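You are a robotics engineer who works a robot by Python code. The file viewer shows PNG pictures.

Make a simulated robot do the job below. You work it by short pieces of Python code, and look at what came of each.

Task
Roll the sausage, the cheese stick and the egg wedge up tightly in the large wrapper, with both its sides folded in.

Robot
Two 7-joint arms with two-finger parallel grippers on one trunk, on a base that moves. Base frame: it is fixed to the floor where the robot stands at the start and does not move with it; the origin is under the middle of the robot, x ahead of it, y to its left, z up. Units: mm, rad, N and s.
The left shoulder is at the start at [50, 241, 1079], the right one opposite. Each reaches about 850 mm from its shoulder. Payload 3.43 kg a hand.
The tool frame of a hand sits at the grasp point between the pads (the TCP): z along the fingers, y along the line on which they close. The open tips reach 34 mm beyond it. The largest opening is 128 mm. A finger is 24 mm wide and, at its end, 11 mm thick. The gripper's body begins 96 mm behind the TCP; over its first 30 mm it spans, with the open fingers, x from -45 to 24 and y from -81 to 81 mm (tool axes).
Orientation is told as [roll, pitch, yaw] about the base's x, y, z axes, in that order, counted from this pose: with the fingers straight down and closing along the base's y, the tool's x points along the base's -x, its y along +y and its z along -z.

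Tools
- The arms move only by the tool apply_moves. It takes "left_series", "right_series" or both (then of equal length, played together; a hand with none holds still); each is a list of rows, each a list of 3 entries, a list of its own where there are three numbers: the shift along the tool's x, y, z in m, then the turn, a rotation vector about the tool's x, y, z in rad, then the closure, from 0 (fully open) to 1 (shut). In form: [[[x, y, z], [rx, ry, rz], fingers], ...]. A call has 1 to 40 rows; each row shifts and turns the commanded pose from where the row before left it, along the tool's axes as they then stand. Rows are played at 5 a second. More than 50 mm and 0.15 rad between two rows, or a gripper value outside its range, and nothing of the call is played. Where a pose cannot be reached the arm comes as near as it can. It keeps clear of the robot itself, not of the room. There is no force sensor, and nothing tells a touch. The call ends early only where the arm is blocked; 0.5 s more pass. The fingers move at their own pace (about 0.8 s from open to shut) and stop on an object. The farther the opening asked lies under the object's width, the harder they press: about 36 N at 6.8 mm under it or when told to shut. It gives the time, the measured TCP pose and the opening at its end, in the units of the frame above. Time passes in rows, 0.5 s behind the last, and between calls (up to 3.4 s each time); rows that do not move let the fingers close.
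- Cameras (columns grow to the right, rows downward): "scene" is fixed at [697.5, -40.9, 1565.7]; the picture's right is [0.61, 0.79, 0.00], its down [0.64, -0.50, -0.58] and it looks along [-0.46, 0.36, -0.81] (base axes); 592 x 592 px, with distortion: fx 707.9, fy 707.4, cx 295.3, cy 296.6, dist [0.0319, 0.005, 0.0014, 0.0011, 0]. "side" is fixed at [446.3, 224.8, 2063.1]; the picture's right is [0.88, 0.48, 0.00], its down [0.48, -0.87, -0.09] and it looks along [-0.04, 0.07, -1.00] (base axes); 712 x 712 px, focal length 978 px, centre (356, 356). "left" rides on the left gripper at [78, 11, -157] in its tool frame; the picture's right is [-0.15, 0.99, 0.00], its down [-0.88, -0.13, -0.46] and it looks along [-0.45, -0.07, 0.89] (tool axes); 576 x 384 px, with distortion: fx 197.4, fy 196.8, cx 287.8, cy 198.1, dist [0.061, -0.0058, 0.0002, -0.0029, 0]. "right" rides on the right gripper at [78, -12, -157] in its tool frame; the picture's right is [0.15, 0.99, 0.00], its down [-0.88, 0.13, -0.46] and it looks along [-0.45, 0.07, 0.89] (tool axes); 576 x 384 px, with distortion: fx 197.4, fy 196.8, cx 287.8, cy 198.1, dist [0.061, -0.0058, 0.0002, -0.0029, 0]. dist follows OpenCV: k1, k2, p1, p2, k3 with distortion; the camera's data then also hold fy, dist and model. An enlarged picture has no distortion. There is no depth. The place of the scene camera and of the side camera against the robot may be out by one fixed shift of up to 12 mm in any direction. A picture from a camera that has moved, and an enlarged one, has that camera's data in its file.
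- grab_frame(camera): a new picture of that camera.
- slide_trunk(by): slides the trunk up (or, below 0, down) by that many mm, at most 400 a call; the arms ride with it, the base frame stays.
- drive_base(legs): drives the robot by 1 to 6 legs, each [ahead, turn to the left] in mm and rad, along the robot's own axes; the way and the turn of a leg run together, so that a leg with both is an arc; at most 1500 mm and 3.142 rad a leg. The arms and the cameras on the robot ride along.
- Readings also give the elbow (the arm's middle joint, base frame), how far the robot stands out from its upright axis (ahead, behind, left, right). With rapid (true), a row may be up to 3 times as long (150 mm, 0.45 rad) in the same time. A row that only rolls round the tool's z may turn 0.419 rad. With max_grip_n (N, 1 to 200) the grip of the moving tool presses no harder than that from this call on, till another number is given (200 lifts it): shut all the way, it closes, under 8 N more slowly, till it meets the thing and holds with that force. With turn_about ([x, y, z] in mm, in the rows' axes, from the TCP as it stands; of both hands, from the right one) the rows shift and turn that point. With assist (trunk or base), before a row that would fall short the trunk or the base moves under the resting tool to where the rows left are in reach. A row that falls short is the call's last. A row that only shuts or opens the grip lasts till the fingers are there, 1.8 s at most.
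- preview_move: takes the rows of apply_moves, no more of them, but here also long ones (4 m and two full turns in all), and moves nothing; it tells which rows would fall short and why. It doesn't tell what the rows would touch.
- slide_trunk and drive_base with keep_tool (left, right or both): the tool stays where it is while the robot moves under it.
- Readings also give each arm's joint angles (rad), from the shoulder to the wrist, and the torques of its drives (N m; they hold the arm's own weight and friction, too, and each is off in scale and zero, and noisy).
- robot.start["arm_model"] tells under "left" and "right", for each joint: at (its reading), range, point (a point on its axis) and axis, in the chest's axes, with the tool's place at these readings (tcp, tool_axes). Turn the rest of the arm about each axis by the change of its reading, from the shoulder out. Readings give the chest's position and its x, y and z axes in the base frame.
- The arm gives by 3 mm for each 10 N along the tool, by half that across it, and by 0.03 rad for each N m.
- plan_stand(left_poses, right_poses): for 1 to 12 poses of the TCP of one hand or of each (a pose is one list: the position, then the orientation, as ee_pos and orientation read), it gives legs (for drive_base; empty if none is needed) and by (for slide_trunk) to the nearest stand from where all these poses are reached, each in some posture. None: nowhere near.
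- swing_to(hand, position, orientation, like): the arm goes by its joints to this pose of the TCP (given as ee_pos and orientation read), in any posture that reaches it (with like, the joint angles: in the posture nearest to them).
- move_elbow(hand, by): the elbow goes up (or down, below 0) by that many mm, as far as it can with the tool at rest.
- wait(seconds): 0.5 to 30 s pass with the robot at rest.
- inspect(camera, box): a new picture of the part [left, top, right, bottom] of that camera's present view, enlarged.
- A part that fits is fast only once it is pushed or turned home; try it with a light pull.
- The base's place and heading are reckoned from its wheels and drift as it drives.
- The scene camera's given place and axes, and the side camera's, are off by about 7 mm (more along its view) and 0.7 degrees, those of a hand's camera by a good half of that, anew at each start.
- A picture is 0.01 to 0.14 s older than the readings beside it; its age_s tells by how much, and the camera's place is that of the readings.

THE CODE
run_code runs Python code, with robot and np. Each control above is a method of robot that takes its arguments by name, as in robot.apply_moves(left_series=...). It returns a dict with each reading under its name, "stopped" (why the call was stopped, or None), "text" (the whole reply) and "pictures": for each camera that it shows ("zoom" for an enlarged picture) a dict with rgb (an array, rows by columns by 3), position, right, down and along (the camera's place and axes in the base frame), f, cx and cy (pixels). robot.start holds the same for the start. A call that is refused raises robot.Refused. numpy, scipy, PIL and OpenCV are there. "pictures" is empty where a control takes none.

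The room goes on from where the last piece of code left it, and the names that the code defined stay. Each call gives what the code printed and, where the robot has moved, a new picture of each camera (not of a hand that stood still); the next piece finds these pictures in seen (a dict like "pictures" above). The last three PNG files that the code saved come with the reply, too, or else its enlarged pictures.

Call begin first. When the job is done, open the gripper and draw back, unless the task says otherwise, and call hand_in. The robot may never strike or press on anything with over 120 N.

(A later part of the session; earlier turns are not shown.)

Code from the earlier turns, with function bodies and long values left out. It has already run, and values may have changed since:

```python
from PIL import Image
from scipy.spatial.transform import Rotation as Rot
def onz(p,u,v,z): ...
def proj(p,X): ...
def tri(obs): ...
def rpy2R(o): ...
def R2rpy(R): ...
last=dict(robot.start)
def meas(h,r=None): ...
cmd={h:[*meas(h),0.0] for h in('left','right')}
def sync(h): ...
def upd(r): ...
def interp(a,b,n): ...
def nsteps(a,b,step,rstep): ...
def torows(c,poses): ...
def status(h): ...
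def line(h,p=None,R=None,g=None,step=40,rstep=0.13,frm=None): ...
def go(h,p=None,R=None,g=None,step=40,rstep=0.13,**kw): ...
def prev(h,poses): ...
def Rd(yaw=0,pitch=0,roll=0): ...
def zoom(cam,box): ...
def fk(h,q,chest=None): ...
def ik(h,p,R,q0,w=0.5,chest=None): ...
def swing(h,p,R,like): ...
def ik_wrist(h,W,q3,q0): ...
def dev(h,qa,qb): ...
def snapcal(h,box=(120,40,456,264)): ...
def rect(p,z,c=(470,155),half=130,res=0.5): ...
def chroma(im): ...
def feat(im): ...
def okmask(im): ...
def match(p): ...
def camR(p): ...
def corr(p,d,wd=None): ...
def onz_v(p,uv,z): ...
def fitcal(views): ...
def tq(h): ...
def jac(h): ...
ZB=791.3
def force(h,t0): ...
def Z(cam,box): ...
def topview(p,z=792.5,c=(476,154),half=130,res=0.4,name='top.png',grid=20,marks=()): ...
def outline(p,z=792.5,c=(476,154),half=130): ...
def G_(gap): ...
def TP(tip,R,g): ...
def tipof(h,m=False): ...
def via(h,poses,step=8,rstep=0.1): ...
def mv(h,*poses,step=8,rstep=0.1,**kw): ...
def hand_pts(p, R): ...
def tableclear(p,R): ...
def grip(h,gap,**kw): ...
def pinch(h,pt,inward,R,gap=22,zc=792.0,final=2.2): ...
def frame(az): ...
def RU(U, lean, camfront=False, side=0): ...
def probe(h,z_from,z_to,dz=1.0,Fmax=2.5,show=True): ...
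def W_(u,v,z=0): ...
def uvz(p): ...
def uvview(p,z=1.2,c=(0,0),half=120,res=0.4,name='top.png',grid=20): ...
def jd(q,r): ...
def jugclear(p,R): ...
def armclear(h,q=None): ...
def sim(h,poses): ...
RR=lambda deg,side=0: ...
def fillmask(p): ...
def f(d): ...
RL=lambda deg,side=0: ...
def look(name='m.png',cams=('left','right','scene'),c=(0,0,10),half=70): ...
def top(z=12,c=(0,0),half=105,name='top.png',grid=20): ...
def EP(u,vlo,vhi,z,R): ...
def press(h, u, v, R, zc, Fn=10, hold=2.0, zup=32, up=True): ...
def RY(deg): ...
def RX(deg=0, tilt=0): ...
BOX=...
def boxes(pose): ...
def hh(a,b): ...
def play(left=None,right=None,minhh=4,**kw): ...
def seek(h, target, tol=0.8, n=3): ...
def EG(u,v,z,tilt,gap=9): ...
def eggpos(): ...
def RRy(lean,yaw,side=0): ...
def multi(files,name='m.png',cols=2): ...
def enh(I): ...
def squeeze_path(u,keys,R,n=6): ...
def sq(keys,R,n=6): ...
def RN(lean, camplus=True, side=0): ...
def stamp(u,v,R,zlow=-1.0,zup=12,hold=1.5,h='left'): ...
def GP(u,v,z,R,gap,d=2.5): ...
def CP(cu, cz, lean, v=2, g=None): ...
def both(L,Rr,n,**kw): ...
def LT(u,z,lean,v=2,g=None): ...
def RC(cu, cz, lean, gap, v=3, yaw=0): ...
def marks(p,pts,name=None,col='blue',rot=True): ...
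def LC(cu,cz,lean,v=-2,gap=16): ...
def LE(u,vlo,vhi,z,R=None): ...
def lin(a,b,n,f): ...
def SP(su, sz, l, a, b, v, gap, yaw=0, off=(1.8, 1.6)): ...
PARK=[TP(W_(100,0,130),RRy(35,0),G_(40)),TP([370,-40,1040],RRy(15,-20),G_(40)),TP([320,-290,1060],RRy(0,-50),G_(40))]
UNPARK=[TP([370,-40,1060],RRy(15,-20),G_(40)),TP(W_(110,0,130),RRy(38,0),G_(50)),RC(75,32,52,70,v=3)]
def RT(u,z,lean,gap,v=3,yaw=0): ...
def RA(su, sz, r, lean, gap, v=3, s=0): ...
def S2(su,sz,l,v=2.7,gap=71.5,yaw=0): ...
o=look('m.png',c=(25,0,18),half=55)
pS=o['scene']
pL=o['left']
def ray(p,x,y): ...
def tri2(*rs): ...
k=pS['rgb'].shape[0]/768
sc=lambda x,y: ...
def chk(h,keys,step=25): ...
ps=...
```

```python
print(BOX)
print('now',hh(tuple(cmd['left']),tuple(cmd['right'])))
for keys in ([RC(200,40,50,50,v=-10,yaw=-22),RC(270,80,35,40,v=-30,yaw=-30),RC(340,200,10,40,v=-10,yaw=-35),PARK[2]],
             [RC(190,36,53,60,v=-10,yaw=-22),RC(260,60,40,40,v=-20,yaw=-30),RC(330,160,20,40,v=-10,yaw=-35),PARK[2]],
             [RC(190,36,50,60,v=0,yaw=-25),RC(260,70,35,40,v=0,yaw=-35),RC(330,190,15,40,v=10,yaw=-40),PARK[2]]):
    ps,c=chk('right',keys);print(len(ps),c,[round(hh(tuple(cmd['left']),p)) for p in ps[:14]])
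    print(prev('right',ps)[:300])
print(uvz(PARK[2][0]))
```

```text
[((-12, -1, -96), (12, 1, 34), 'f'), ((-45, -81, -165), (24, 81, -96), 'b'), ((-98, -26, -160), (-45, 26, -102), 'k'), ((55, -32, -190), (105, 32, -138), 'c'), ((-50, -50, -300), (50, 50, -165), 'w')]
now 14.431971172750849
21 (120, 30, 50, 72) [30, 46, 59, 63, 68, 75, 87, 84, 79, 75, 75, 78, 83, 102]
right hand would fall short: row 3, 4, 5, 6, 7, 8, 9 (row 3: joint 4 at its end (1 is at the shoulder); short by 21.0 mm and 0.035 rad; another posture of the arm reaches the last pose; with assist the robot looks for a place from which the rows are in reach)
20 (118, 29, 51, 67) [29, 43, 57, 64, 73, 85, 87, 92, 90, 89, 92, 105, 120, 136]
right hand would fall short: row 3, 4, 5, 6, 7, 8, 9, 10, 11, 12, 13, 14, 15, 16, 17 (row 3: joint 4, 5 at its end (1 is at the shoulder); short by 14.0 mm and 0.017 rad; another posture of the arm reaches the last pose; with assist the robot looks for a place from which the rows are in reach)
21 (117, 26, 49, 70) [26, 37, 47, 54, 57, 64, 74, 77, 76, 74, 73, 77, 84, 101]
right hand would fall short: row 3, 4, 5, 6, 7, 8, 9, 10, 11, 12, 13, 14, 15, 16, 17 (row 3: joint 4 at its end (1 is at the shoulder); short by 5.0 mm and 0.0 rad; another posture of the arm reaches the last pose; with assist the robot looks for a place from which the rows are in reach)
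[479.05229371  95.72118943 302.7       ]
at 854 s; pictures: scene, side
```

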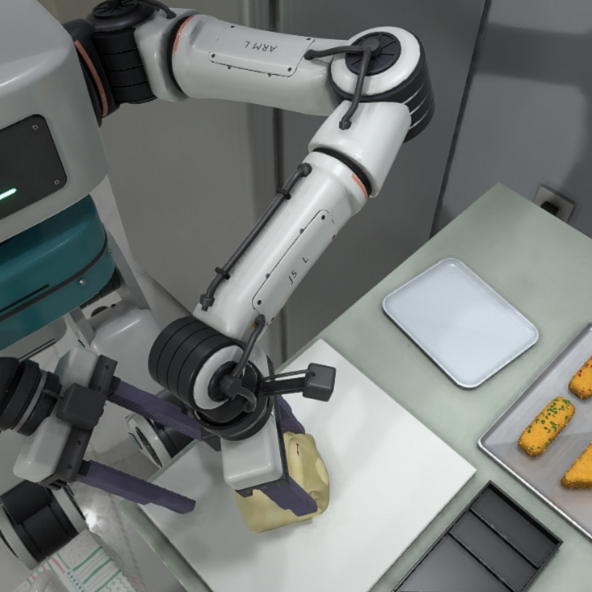

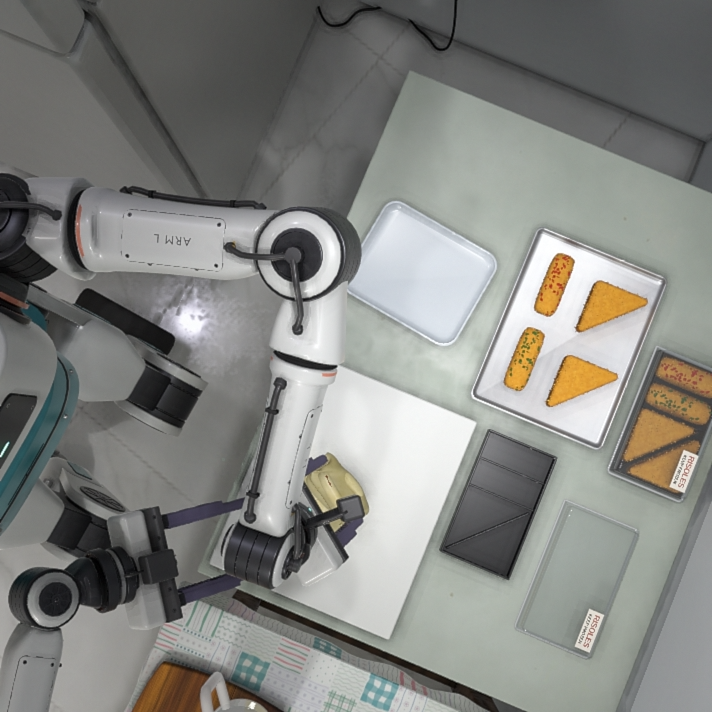

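```python
cands=[[RC(185,42,45,50,v=5,yaw=-16),RC(250,90,25,40,v=10,yaw=-22),RC(320,200,8,40,v=10,yaw=-30),PARK[2]],
       [RC(180,42,45,50,v=5,yaw=-18),RC(235,80,28,40,v=5,yaw=-22),RC(290,190,10,40,v=0,yaw=-28),PARK[2]],
       [RC(175,40,46,50,v=5,yaw=-18),RC(225,70,30,40,v=8,yaw=-22),RC(280,150,14,40,v=5,yaw=-28),RC(320,235,6,40,v=10,yaw=-32),PARK[2]]]
for keys in cands:
    ps,c=chk('right',keys);print(len(ps),c,[round(hh(tuple(cmd['left']),p)) for p in ps[:14]])
    print(prev('right',ps)[:200])
```

```text
20 (121, 28, 30, 83) [28, 40, 43, 45, 46, 44, 43, 42, 42, 47, 58, 77, 96, 117]
every row is in reach
21 (120, 24, 33, 83) [26, 36, 39, 41, 42, 41, 36, 31, 26, 24, 32, 51, 71, 91]
every row is in reach
21 (118, 24, 33, 81) [24, 33, 38, 40, 39, 36, 34, 31, 30, 32, 42, 57, 74, 91]
every row is in reach
at 854 s; pictures: scene, side
```

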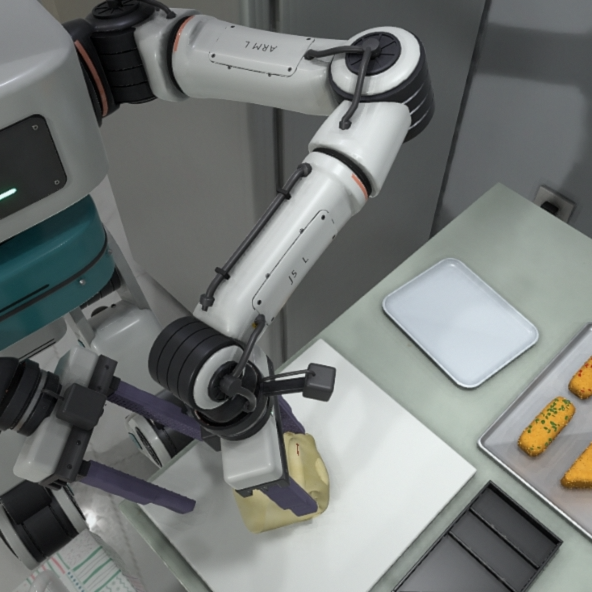

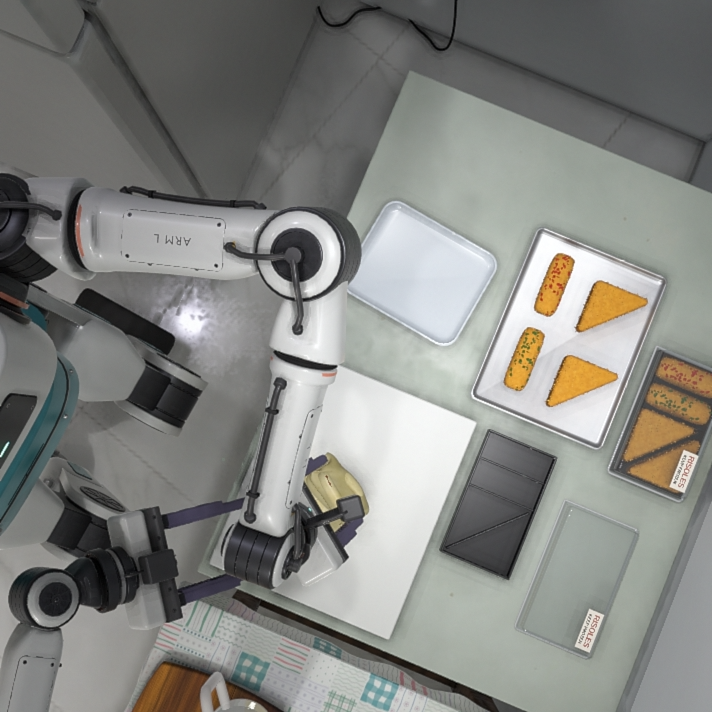

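```python
OUT2=cands[0]
ps,c=chk('right',OUT2,step=18);play(right=ps[:40],quiet=True)
if len(ps)>40: play(right=ps[40:],quiet=True)
print(np.round(meas('right')[0]),last['stopped'])
ps=lin((28,32.5,18),(34,33,36),6,S2)+lin((34,33,36),(38,31.5,52),6,S2)
print(prev('left',ps)[:200])
play(left=ps,quiet=True)
print('left',uvz(tipof('left',True)).round(1),uvz(tipof('left')).round(1),last['left_finger_gap'])
o=look('m.png',cams=('left','scene'),c=(25,0,18),half=55)
t=top(z=20,c=(20,0),half=70,grid=10)
```

```text
[ 318. -293. 1095.] None
every row is in reach
left [27.6  2.6 27.1] [29.1  2.7 27.3] 75.3
at 863 s; pictures: scene, right, left, side, m.png, top.png
```

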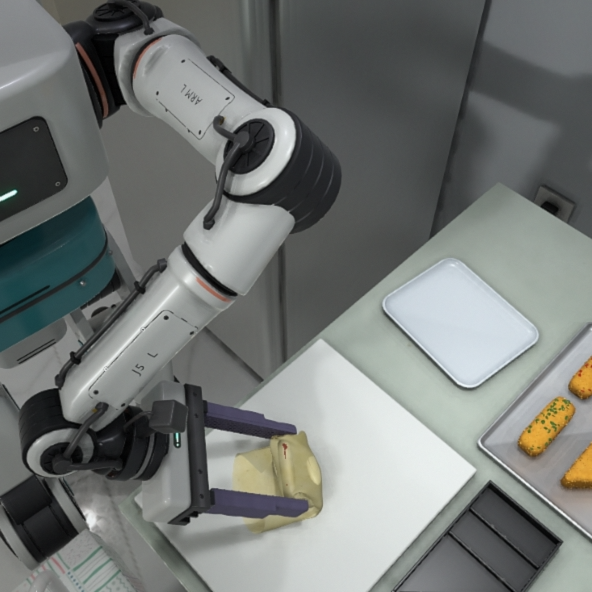

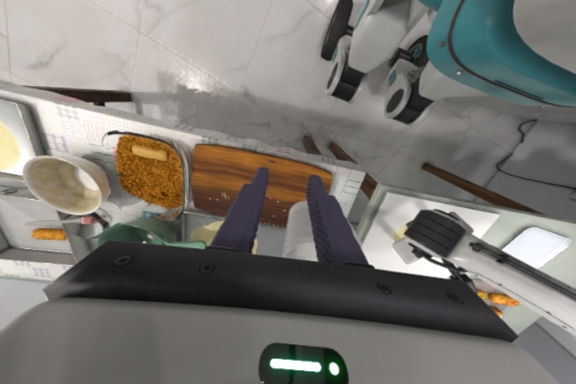

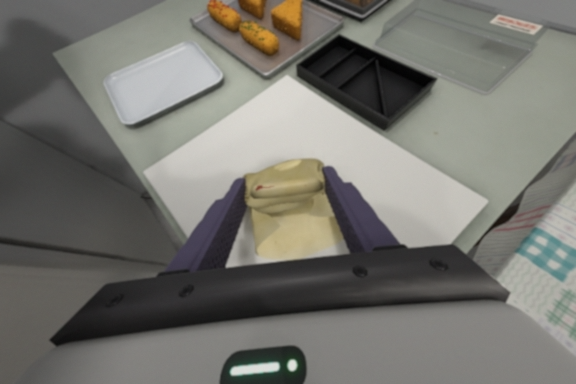

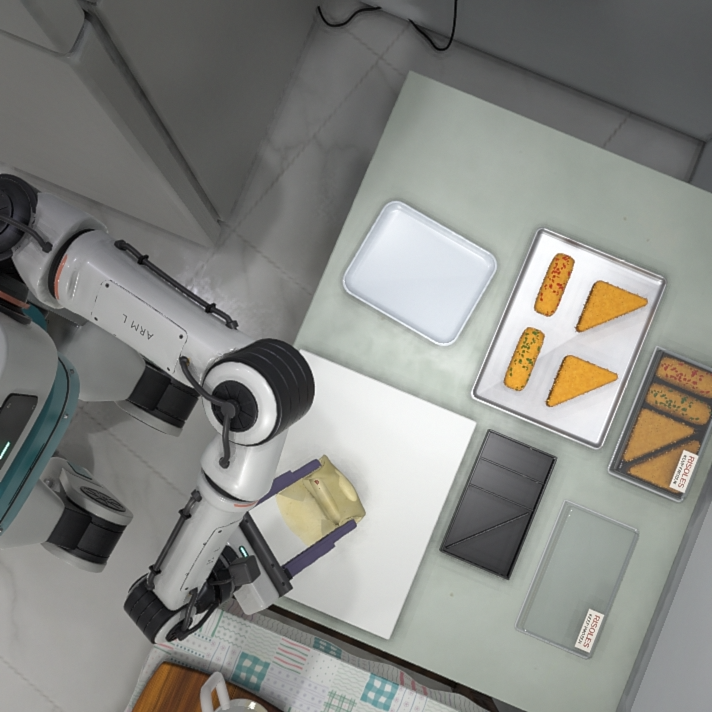

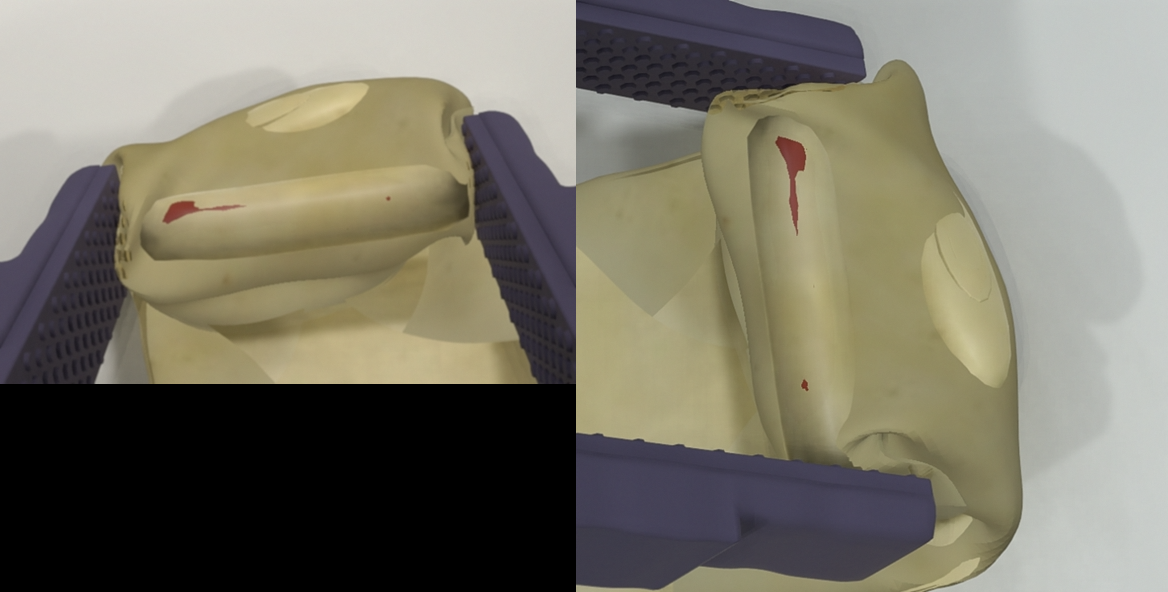

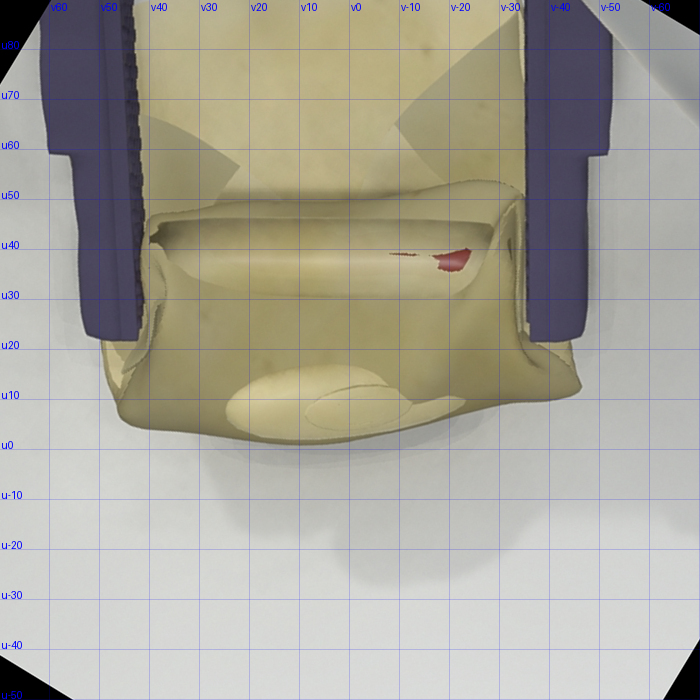

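```python
pS=o['scene'];pL=o['left'];print(pS['rgb'].shape,pL['down'])
sc=lambda x,y:ray(pS,(x-576),y)
def atz(r,z):
    o_,d=r;t=(ZB+z-o_[2])/d[2];return uvz(o_+t*d).round(1)
for px in [(165,313),(230,325),(300,315),(370,295),(420,255)]:
    print(px,[atz(ray(pL,*px),z) for z in (5,10,15,20)])
print('egg patch B end',tri2(ray(pL,368,92),sc(1000,383)))
print('egg patch A end',tri2(ray(pL,247,121),sc(948,213)))
print('yolk B end',tri2(ray(pL,313,102),sc(985,298)))
print('red',tri2(ray(pL,388,198),sc(805,385)))
o=look('m.png',cams=('left',),c=(38,0,15),half=40);I=Image.open('m.png');I.resize((1152,768),Image.BICUBIC).save('m.png')
```

```text
(592, 592, 3) [-0.5631831  -0.71450259 -0.41510342]
(165, 313) [array([ 45.7, -33.5,   5. ]), array([ 47.8, -32.3,  10. ]), array([ 49.9, -31. ,  15. ]), array([ 52. , -29.8,  20. ])]
(230, 325) [array([ 51. , -17.8,   5. ]), array([ 52.9, -16.9,  10. ]), array([ 54.9, -16.1,  15. ]), array([ 56.9, -15.3,  20. ])]
(300, 315) [array([50.7, -0.8,  5. ]), array([52.7, -0.4, 10. ]), array([54.7, -0. , 15. ]), array([56.6,  0.4, 20. ])]
(370, 295) [array([47.9, 16.3,  5. ]), array([50. , 16.3, 10. ]), array([52. , 16.2, 15. ]), array([54.1, 16.2, 20. ])]
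(420, 255) [array([39.2, 29.5,  5. ]), array([41.5, 29.2, 10. ]), array([43.8, 28.8, 15. ]), array([46. , 28.5, 20. ])]
egg patch B end (array([ 5.2, 22.2, 26.3]), [0.1, 0.1])
egg patch A end (array([10.4, -8. , 30.6]), [1.5, 1.5])
yolk B end (array([ 6.1,  7.9, 28.1]), [1.3, 1.3])
red (array([40.7, 22.4, 38.9]), [0.2, 0.2])
at 863 s; pictures: m.png
```

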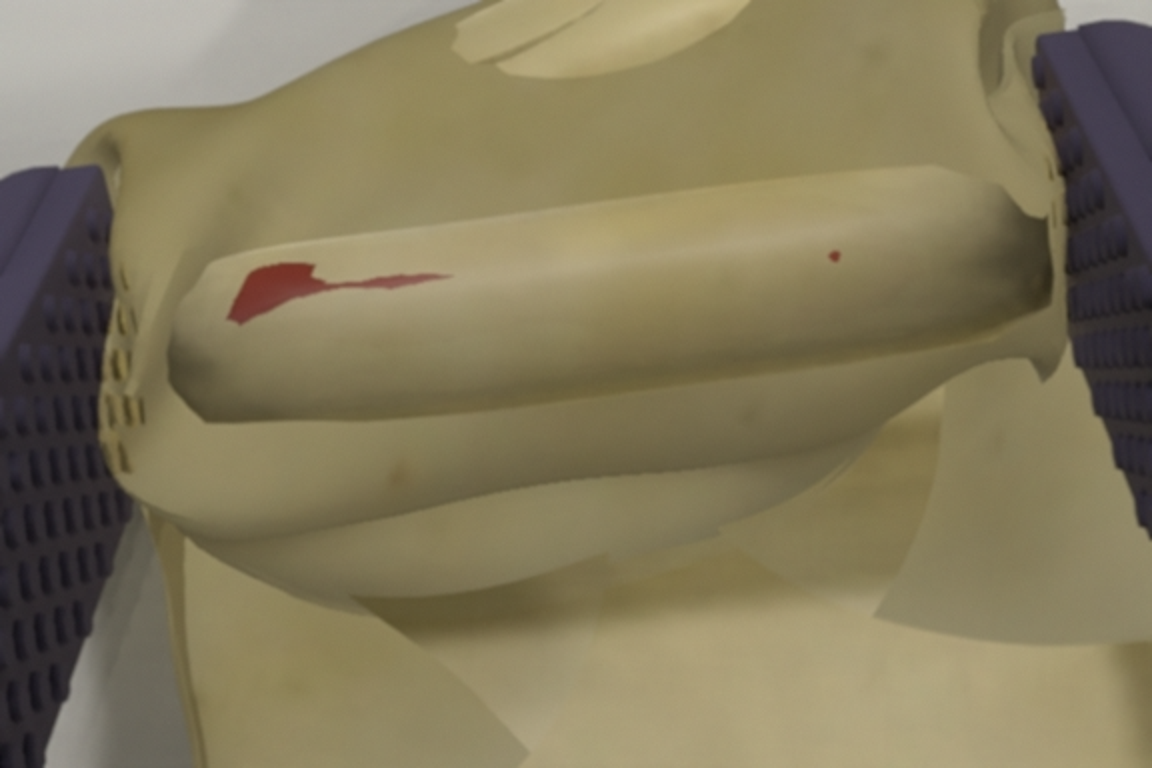

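```python
ps=lin((38,31.5,52),(37,40,53.5),5,S2)
print(prev('left',ps)[:200])
play(left=ps,quiet=True)
print('left',uvz(tipof('left',True)).round(1),uvz(tipof('left')).round(1),last['left_finger_gap'])
o=look('m.png',cams=('left','scene'),c=(30,0,20),half=55)
t=top(z=20,c=(40,0),half=70,grid=10)
```

```text
every row is in reach
left [25.4  0.4 35.8] [28.   2.7 36.1] 75.3
at 864 s; pictures: scene, left, side, m.png, top.png
```

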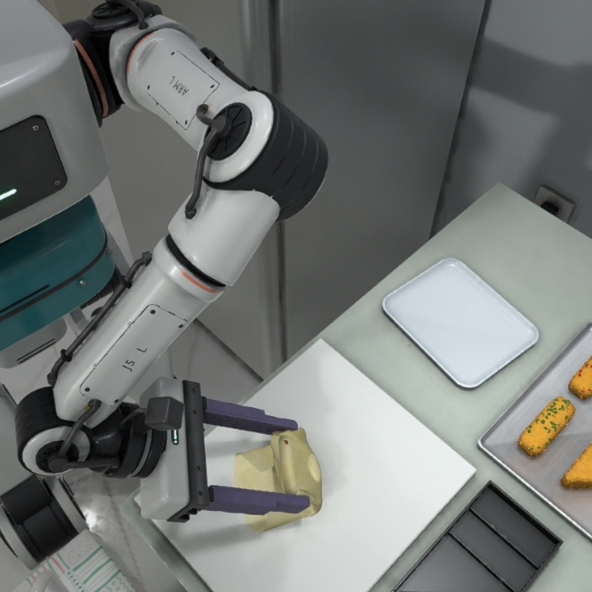

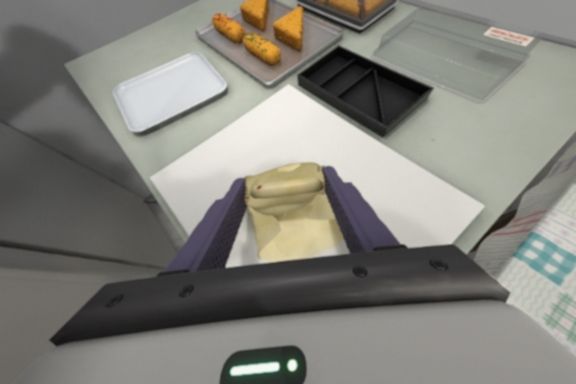

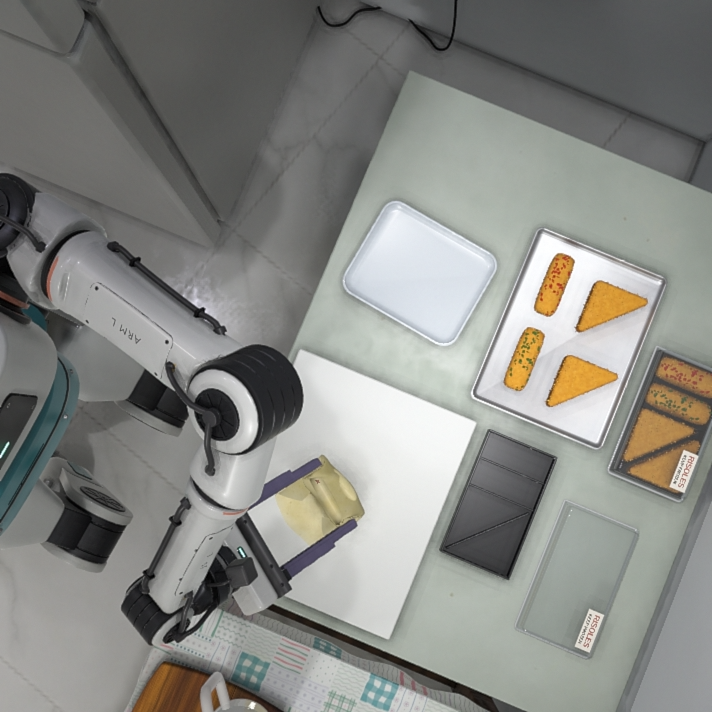

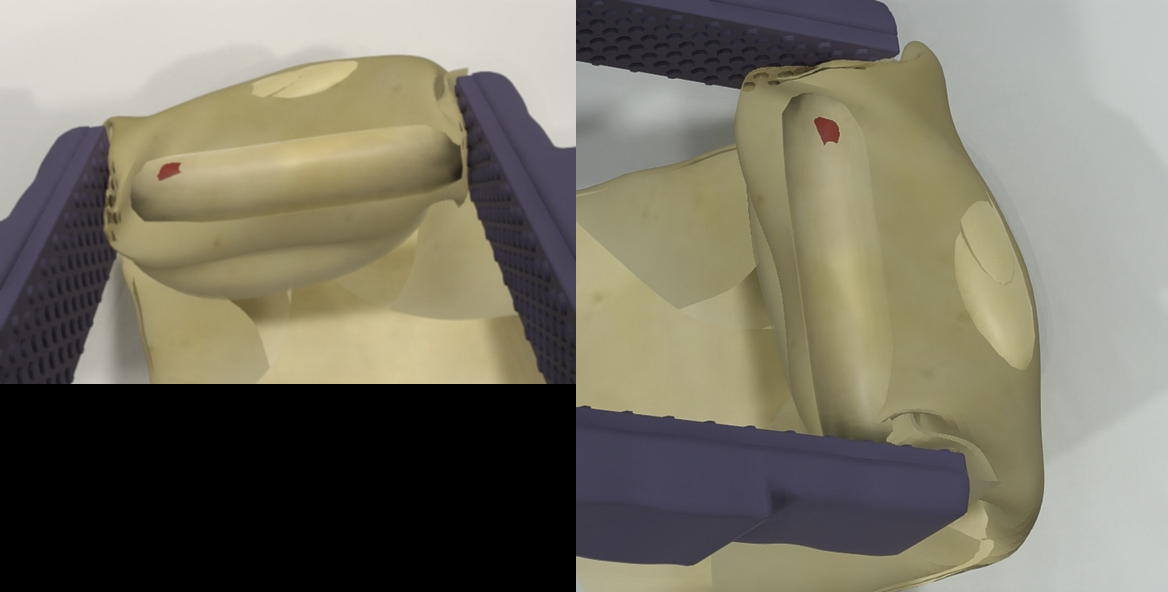

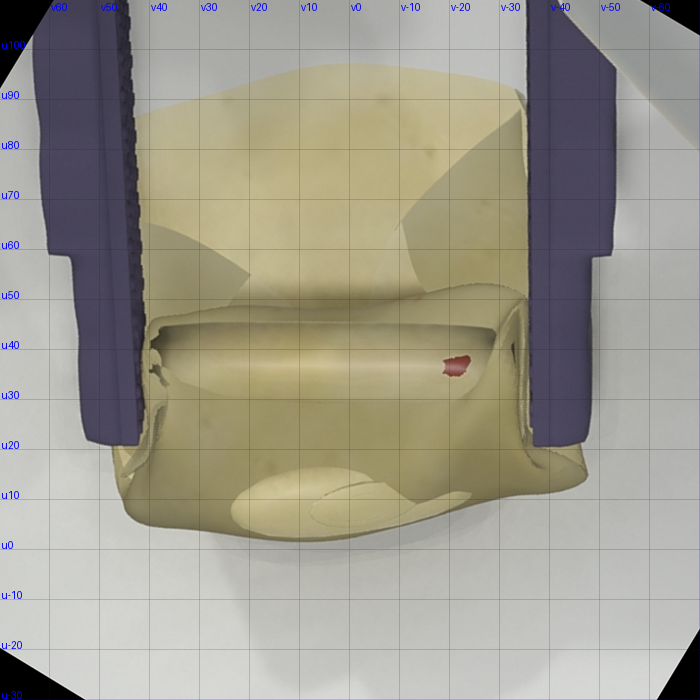

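```python
ps=lin((37,40,53.5),(39,32,53.5),3,S2)+lin((39,32,53.5),(46,27,53.5),4,S2)+lin((46,27,53.5),(50,20.5,53.5),4,S2)
print(prev('left',ps)[:200])
play(left=ps,quiet=True)
print('left',uvz(tipof('left',True)).round(1),uvz(tipof('left')).round(1),last['left_finger_gap'])
o=look('m.png',cams=('left','scene'),c=(38,0,15),half=55)
t=top(z=20,c=(45,0),half=70,grid=10)
```

```text
every row is in reach
left [39.2  1.7 16.4] [41.   2.7 16.6] 75.3
at 867 s; pictures: scene, left, side, m.png, top.png
```

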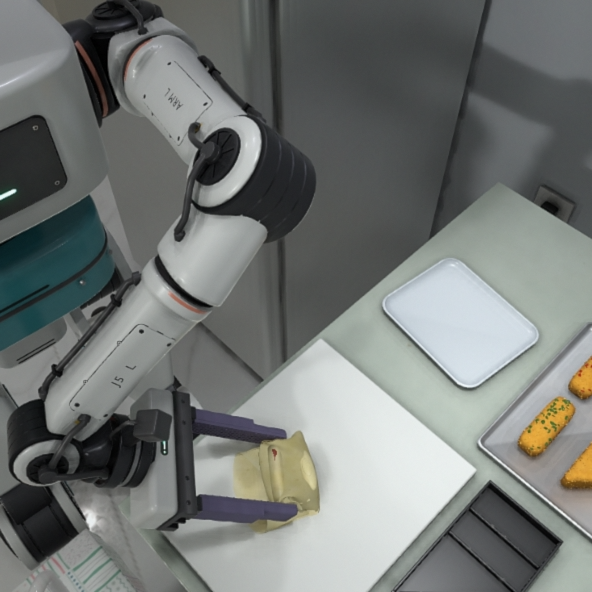

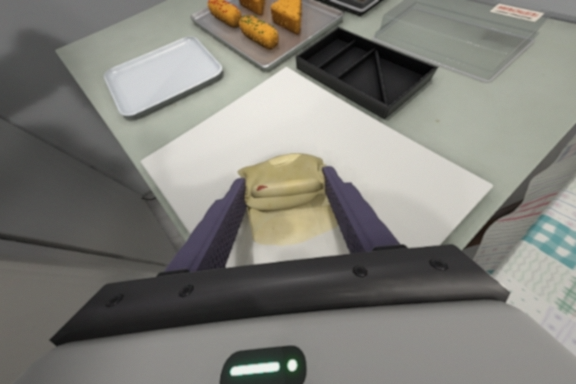

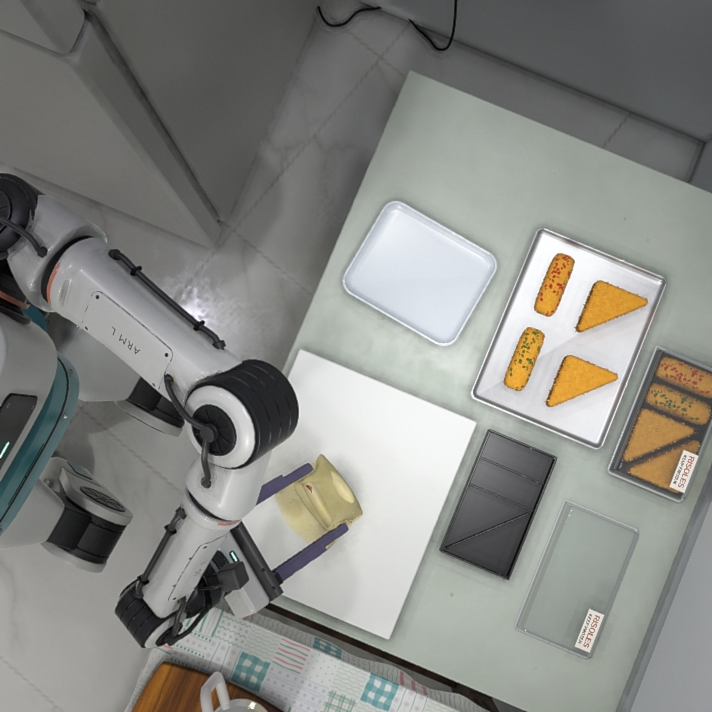

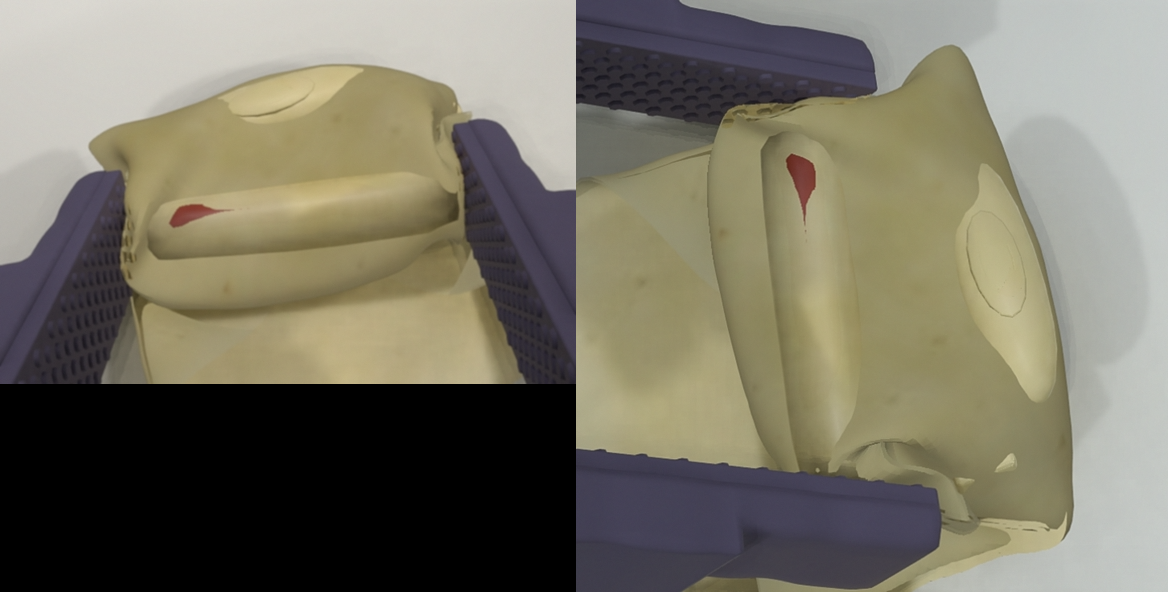

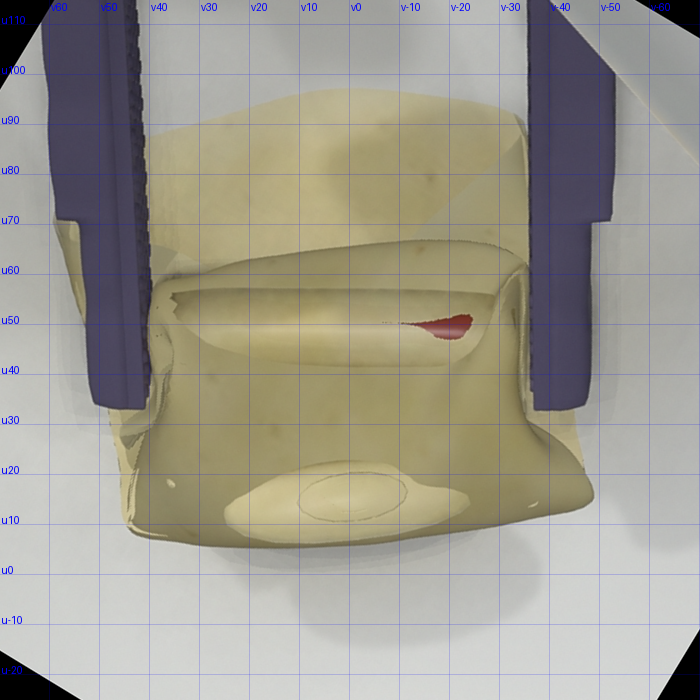

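```python
play(left=lin((50,20.5,53.5,2.7,71.5),(50,19.5,53.5,2.7,71.5),2,S2),quiet=True)
play(left=lin((50,19.5,53.5,2.7,77),(50,19.5,53.5,2.7,92),5,S2),quiet=True)
print('left',uvz(tipof('left',True)).round(1),last['left_finger_gap'])
o=look('m.png',cams=('left','scene'),c=(38,0,15),half=60)
t=top(z=20,c=(45,0),half=70,grid=10)
```

```text
left [38.5  1.7 16.1] 91.7
at 869 s; pictures: scene, left, side, m.png, top.png
```

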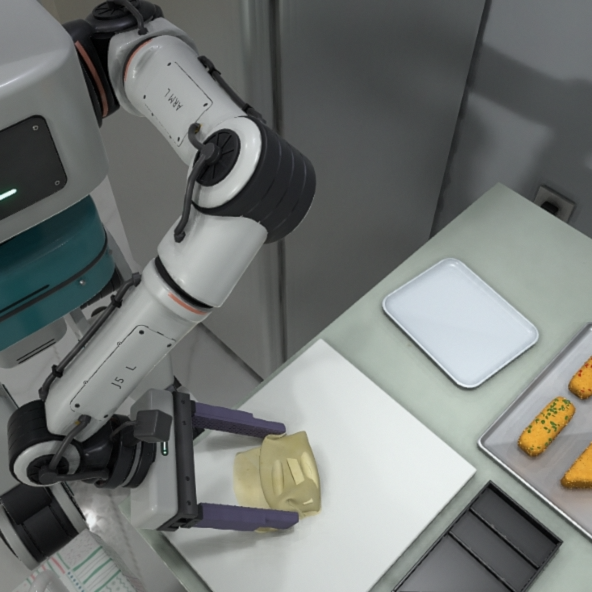

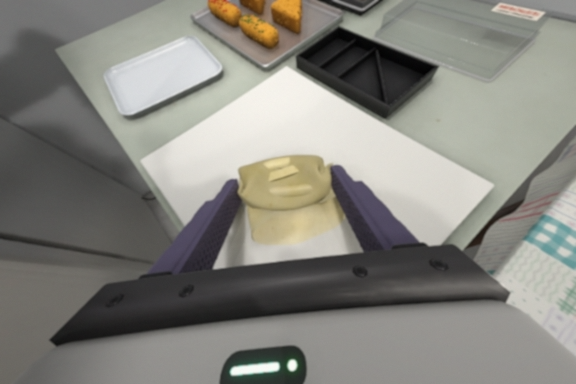

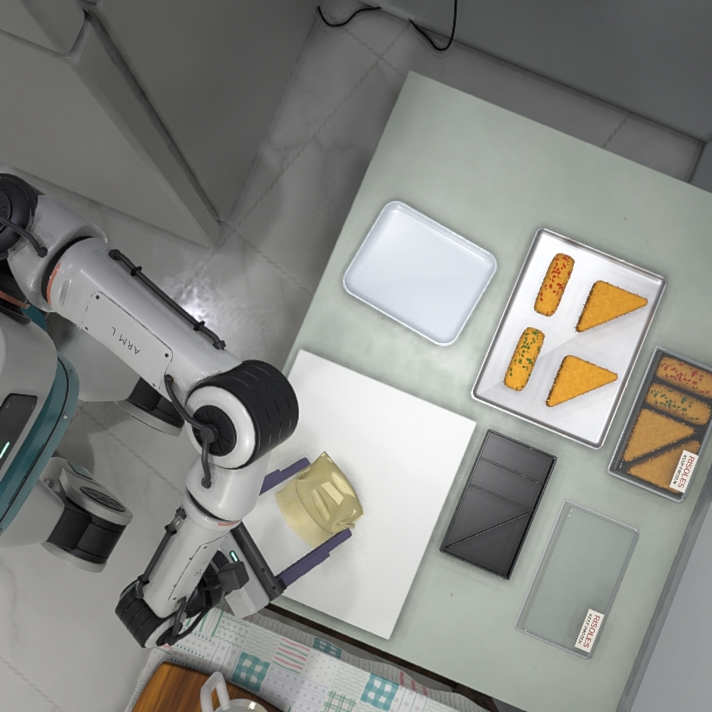

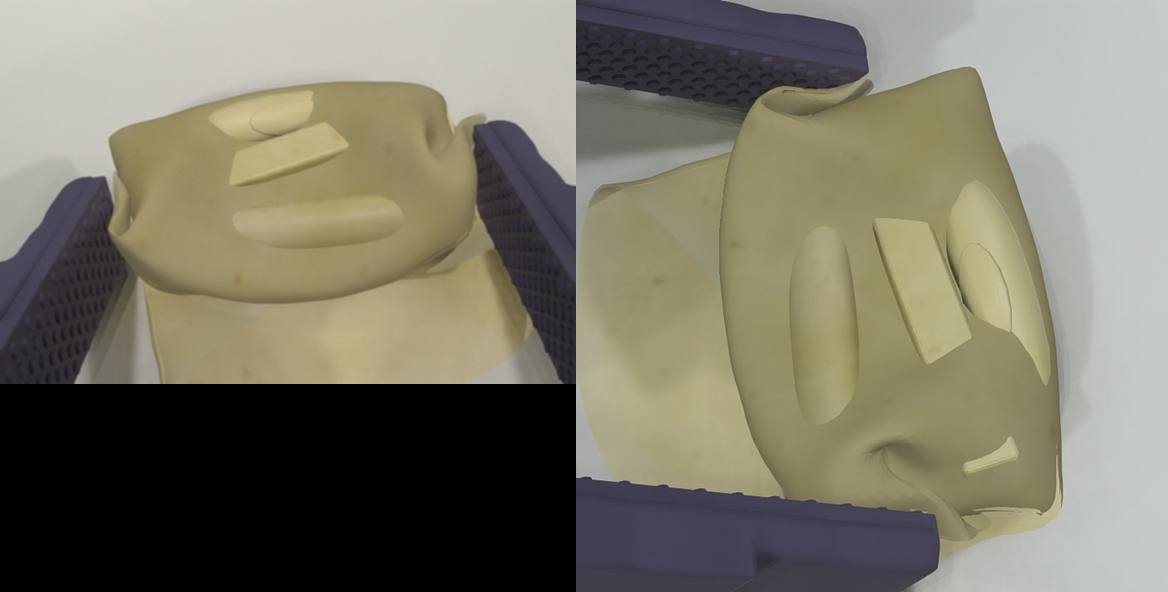

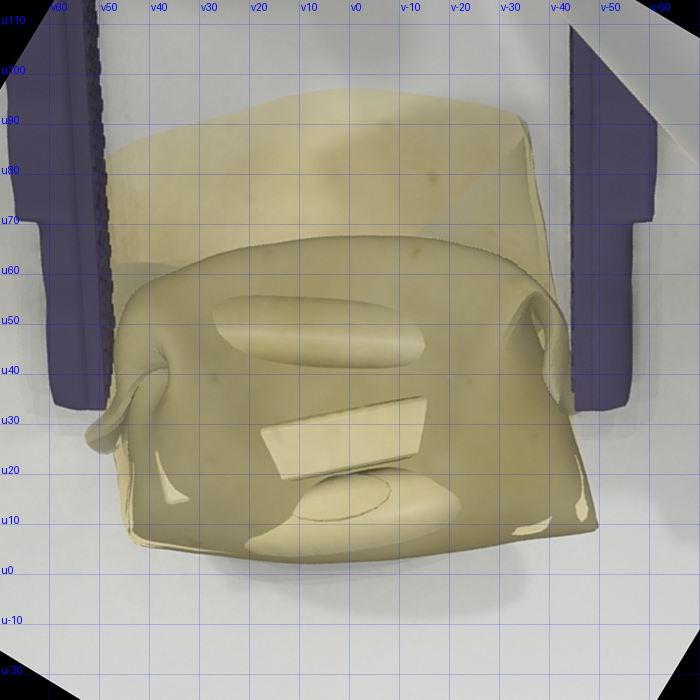

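```python
play(left=lin((50,19.5,53.5,2.7,92),(52,22,53.5,2.7,116),4,S2),quiet=True)
play(left=lin((52,22,53.5,2.7,116),(75,60,50,2.7,116),6,S2),quiet=True)
o1=look('m1.png',cams=('left','scene'),c=(38,0,12),half=62)
ps=via('left',[S2(55,70,0,2.7,116),S2(30,50,-48,2.7,116)],step=15,rstep=0.12)
play(left=ps,quiet=True)
o=look('m.png',cams=('left','scene'),c=(38,0,12),half=62)
t=top(z=15,c=(45,0),half=70,grid=10)
```

```text
at 876 s; pictures: scene, left, side, m1.png, m.png, top.png
```

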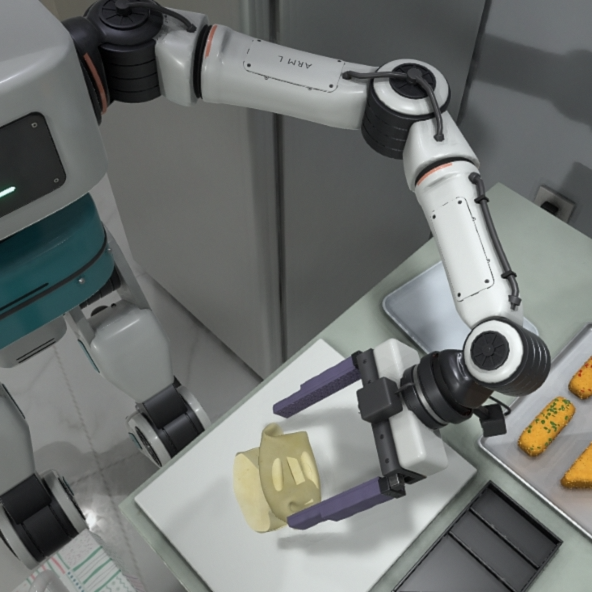

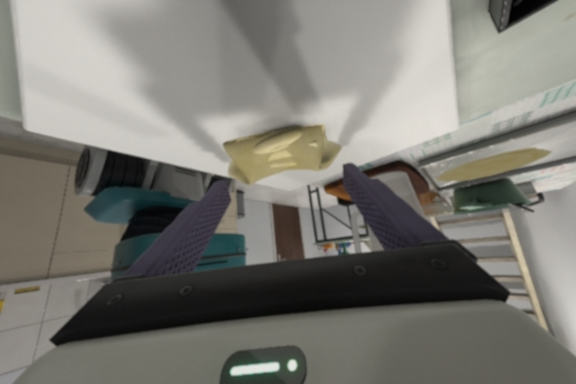

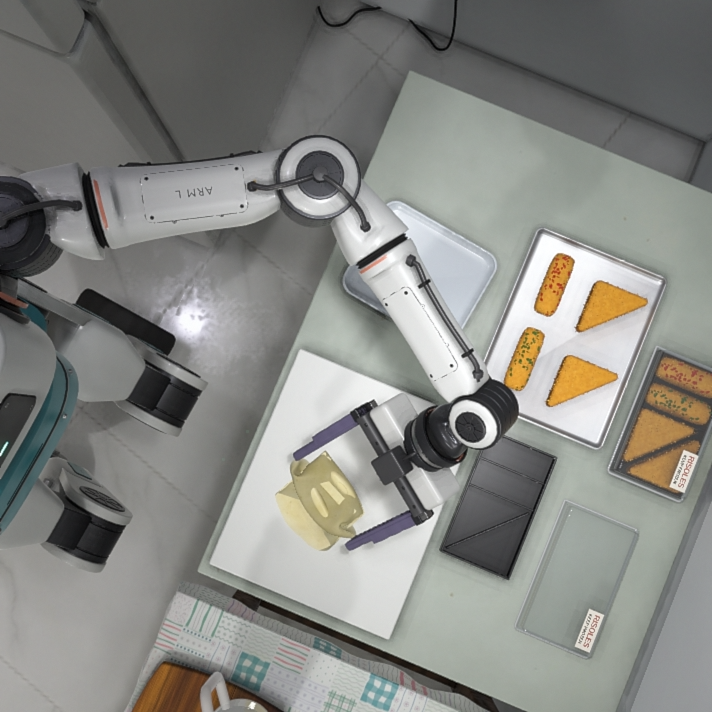

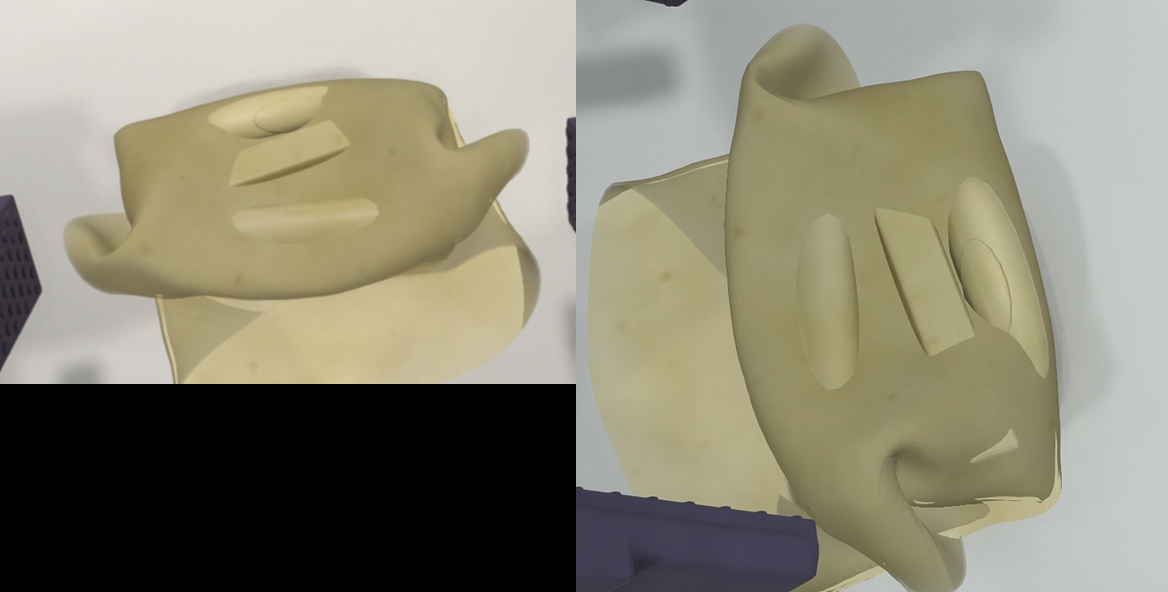

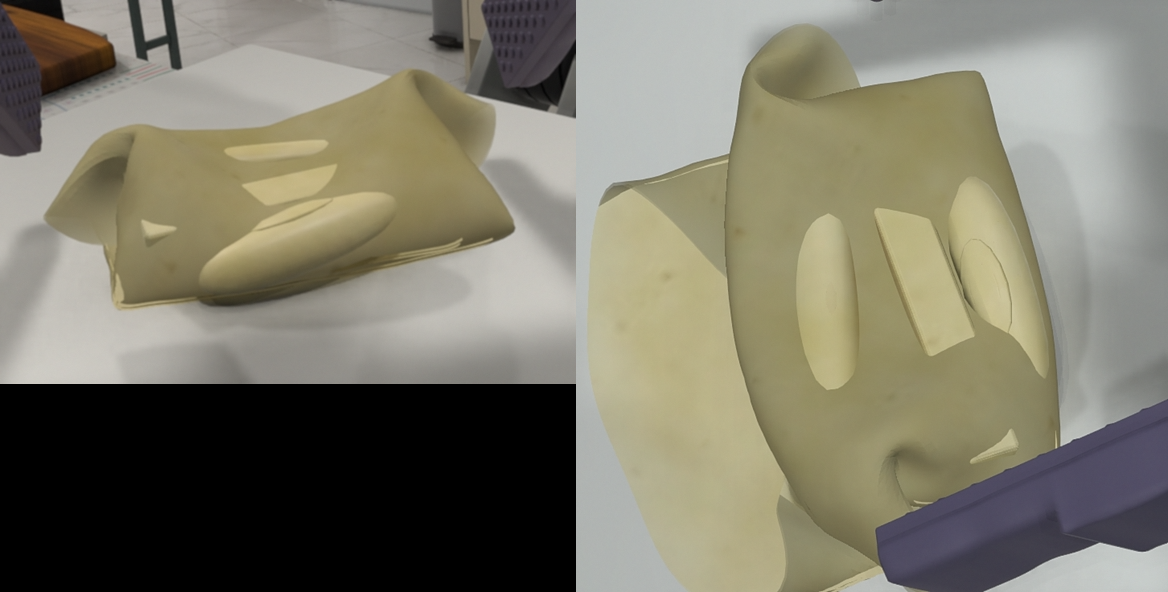

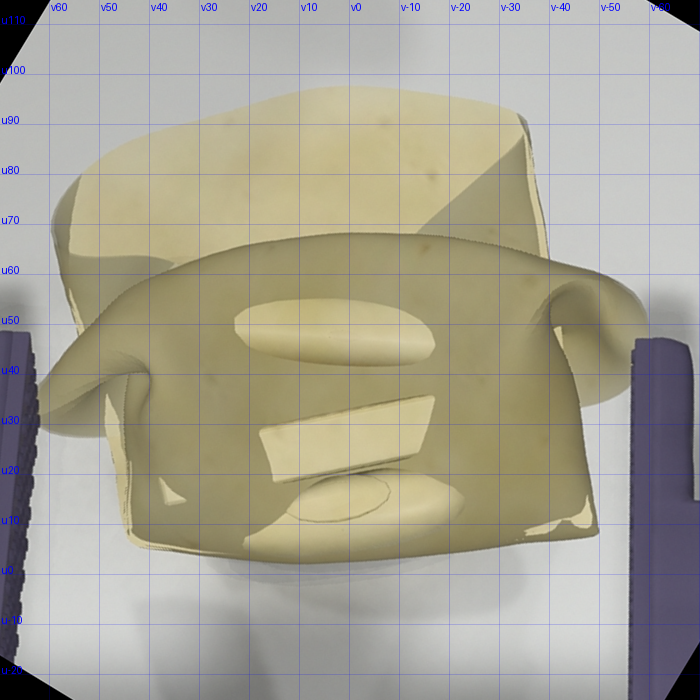

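```python
pL1=o1['left'];pS1=o1['scene'];pL=o['left'];pS=o['scene']
fl=lambda x,y:ray(pL,575-x,383-y)
s1=lambda x,y:ray(pS1,x-576,y)
print('flip',pL1['down'][2],pL['down'][2])
print('sausage patch A',tri2(ray(pL1,233,221),s1(831,214),fl(328,146)))
print('sausage patch B',tri2(ray(pL1,379,211),s1(831,389),fl(225,153)))
print('cheese front A',tri2(ray(pL1,230,184),s1(876,209),fl(336,165)))
print('cheese front B',tri2(ray(pL1,349,145),s1(931,355),fl(243,185)))
print('cheese rear B',tri2(ray(pL1,331,121),s1(974,335),fl(266,205)))
print('egg A',tri2(ray(pL1,209,116),s1(972,177),fl(396,203)))
print('ear A tip',tri2(ray(pL1,64,238),s1(803,24)))
print('ear A top',tri2(s1(752,62),fl(411,70)))
print('rear corner A',tri2(ray(pL1,115,135),s1(980,72),fl(514,231)))
print('rear corner B',tri2(ray(pL1,443,90),s1(1057,500),fl(119,304)))
print('ear B tip',tri2(ray(pL1,527,135),fl(45,215)))
for nm,R in (('RN0',RN(0,False)),('RN0+',RN(0,True))):
    P=TP(W_(35,3,8),R,G_(80));print(nm,sim('left',via('left',[TP(W_(35,3,70),R,G_(80)),P]))[1:3])
```

```text
flip -0.3842847658229893 0.9592214703168959
sausage patch A (array([ 46.1, -15. ,  19.4]), [1.1, 2.2, 1.6])
sausage patch B (array([50.2, 19.4, 19.4]), [3.5, 0.9, 4.4])
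cheese front A (array([ 35.8, -15.1,  19. ]), [0.3, 1.8, 1.7])
cheese front B (array([29.2, 15.1, 19.4]), [2.5, 1.1, 3.5])
cheese rear B (array([19.8, 11. , 17.7]), [2.7, 1.6, 4.2])
egg A (array([ 13.5, -21.6,  17.6]), [2.0, 0.9, 1.9])
ear A tip (array([ 45.4, -60.4,  19.8]), [0.5, 0.5])
ear A top (array([ 57.8, -43.7,  34.7]), [2.7, 2.7])
rear corner A (array([  8.3, -49.6,   8.2]), [0.6, 0.1, 0.7])
rear corner B (array([ 7.5, 45.1,  5.8]), [1.3, 0.5, 1.3])
ear B tip (array([33.4, 63.4, 17.8]), [0.8, 0.8])
RN0 (array([ 1.87,  0.55, -2.  ,  1.74,  1.78, -1.27,  0.58]), 0.0)
RN0+ (array([ 1.63,  0.61, -1.69,  1.74,  1.6 , -1.48, -2.53]), 0.0)
at 876 s; pictures: none, as the robot has not moved
```

```python
def AG(uf,ur,z,lean=0,v=3,off=(1.5,0.5)):
    # left across grip, upright: front pad at uf, rear pad at ur, tips at z
    return TP(W_((uf+ur)/2+off[0],v,z+off[1]),RN(lean,False),G_(uf-ur))
for cu,lean,v,yaw in [(85,50,3,0),(85,52,3,-2),(85,54,3,-3)]:
    P=RC(cu,0.5,lean,44,v=v,yaw=yaw)
    print(cu,lean,round(jugclear(P[0],P[1])),round(tableclear(P[0],P[1])),[round(hh(a,P),1) for a in (AG(74,-10,45),AG(74,-10,5),AG(55,-10,6),AG(35,-6,7))])
ps,c=chk('right',UNPARK[:2]+[RC(88,30,52,44,v=3,yaw=-2)]);print(len(ps),c);print(prev('right',ps)[:200])
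ps2=via('left',[S2(20,75,-25,2.7,100),TP(W_(20,3,70),Rot.from_rotvec([0,0,0]).as_matrix()@RN(-8,False),G_(84))],step=15,rstep=0.13);print(len(ps2),prev('left',ps2)[:200])
```

```text
85 50 18 42 [np.float64(5.2), np.float64(4.0), np.float64(10.2), np.float64(21.5)]
85 52 19 35 [np.float64(10.2), np.float64(8.4), np.float64(9.9), np.float64(21.7)]
85 54 20 28 [np.float64(14.5), np.float64(8.2), np.float64(9.9), np.float64(21.5)]
22 (62, 36, 18, 64)
every row is in reach
17 every row is in reach
at 876 s; pictures: scene, side
```

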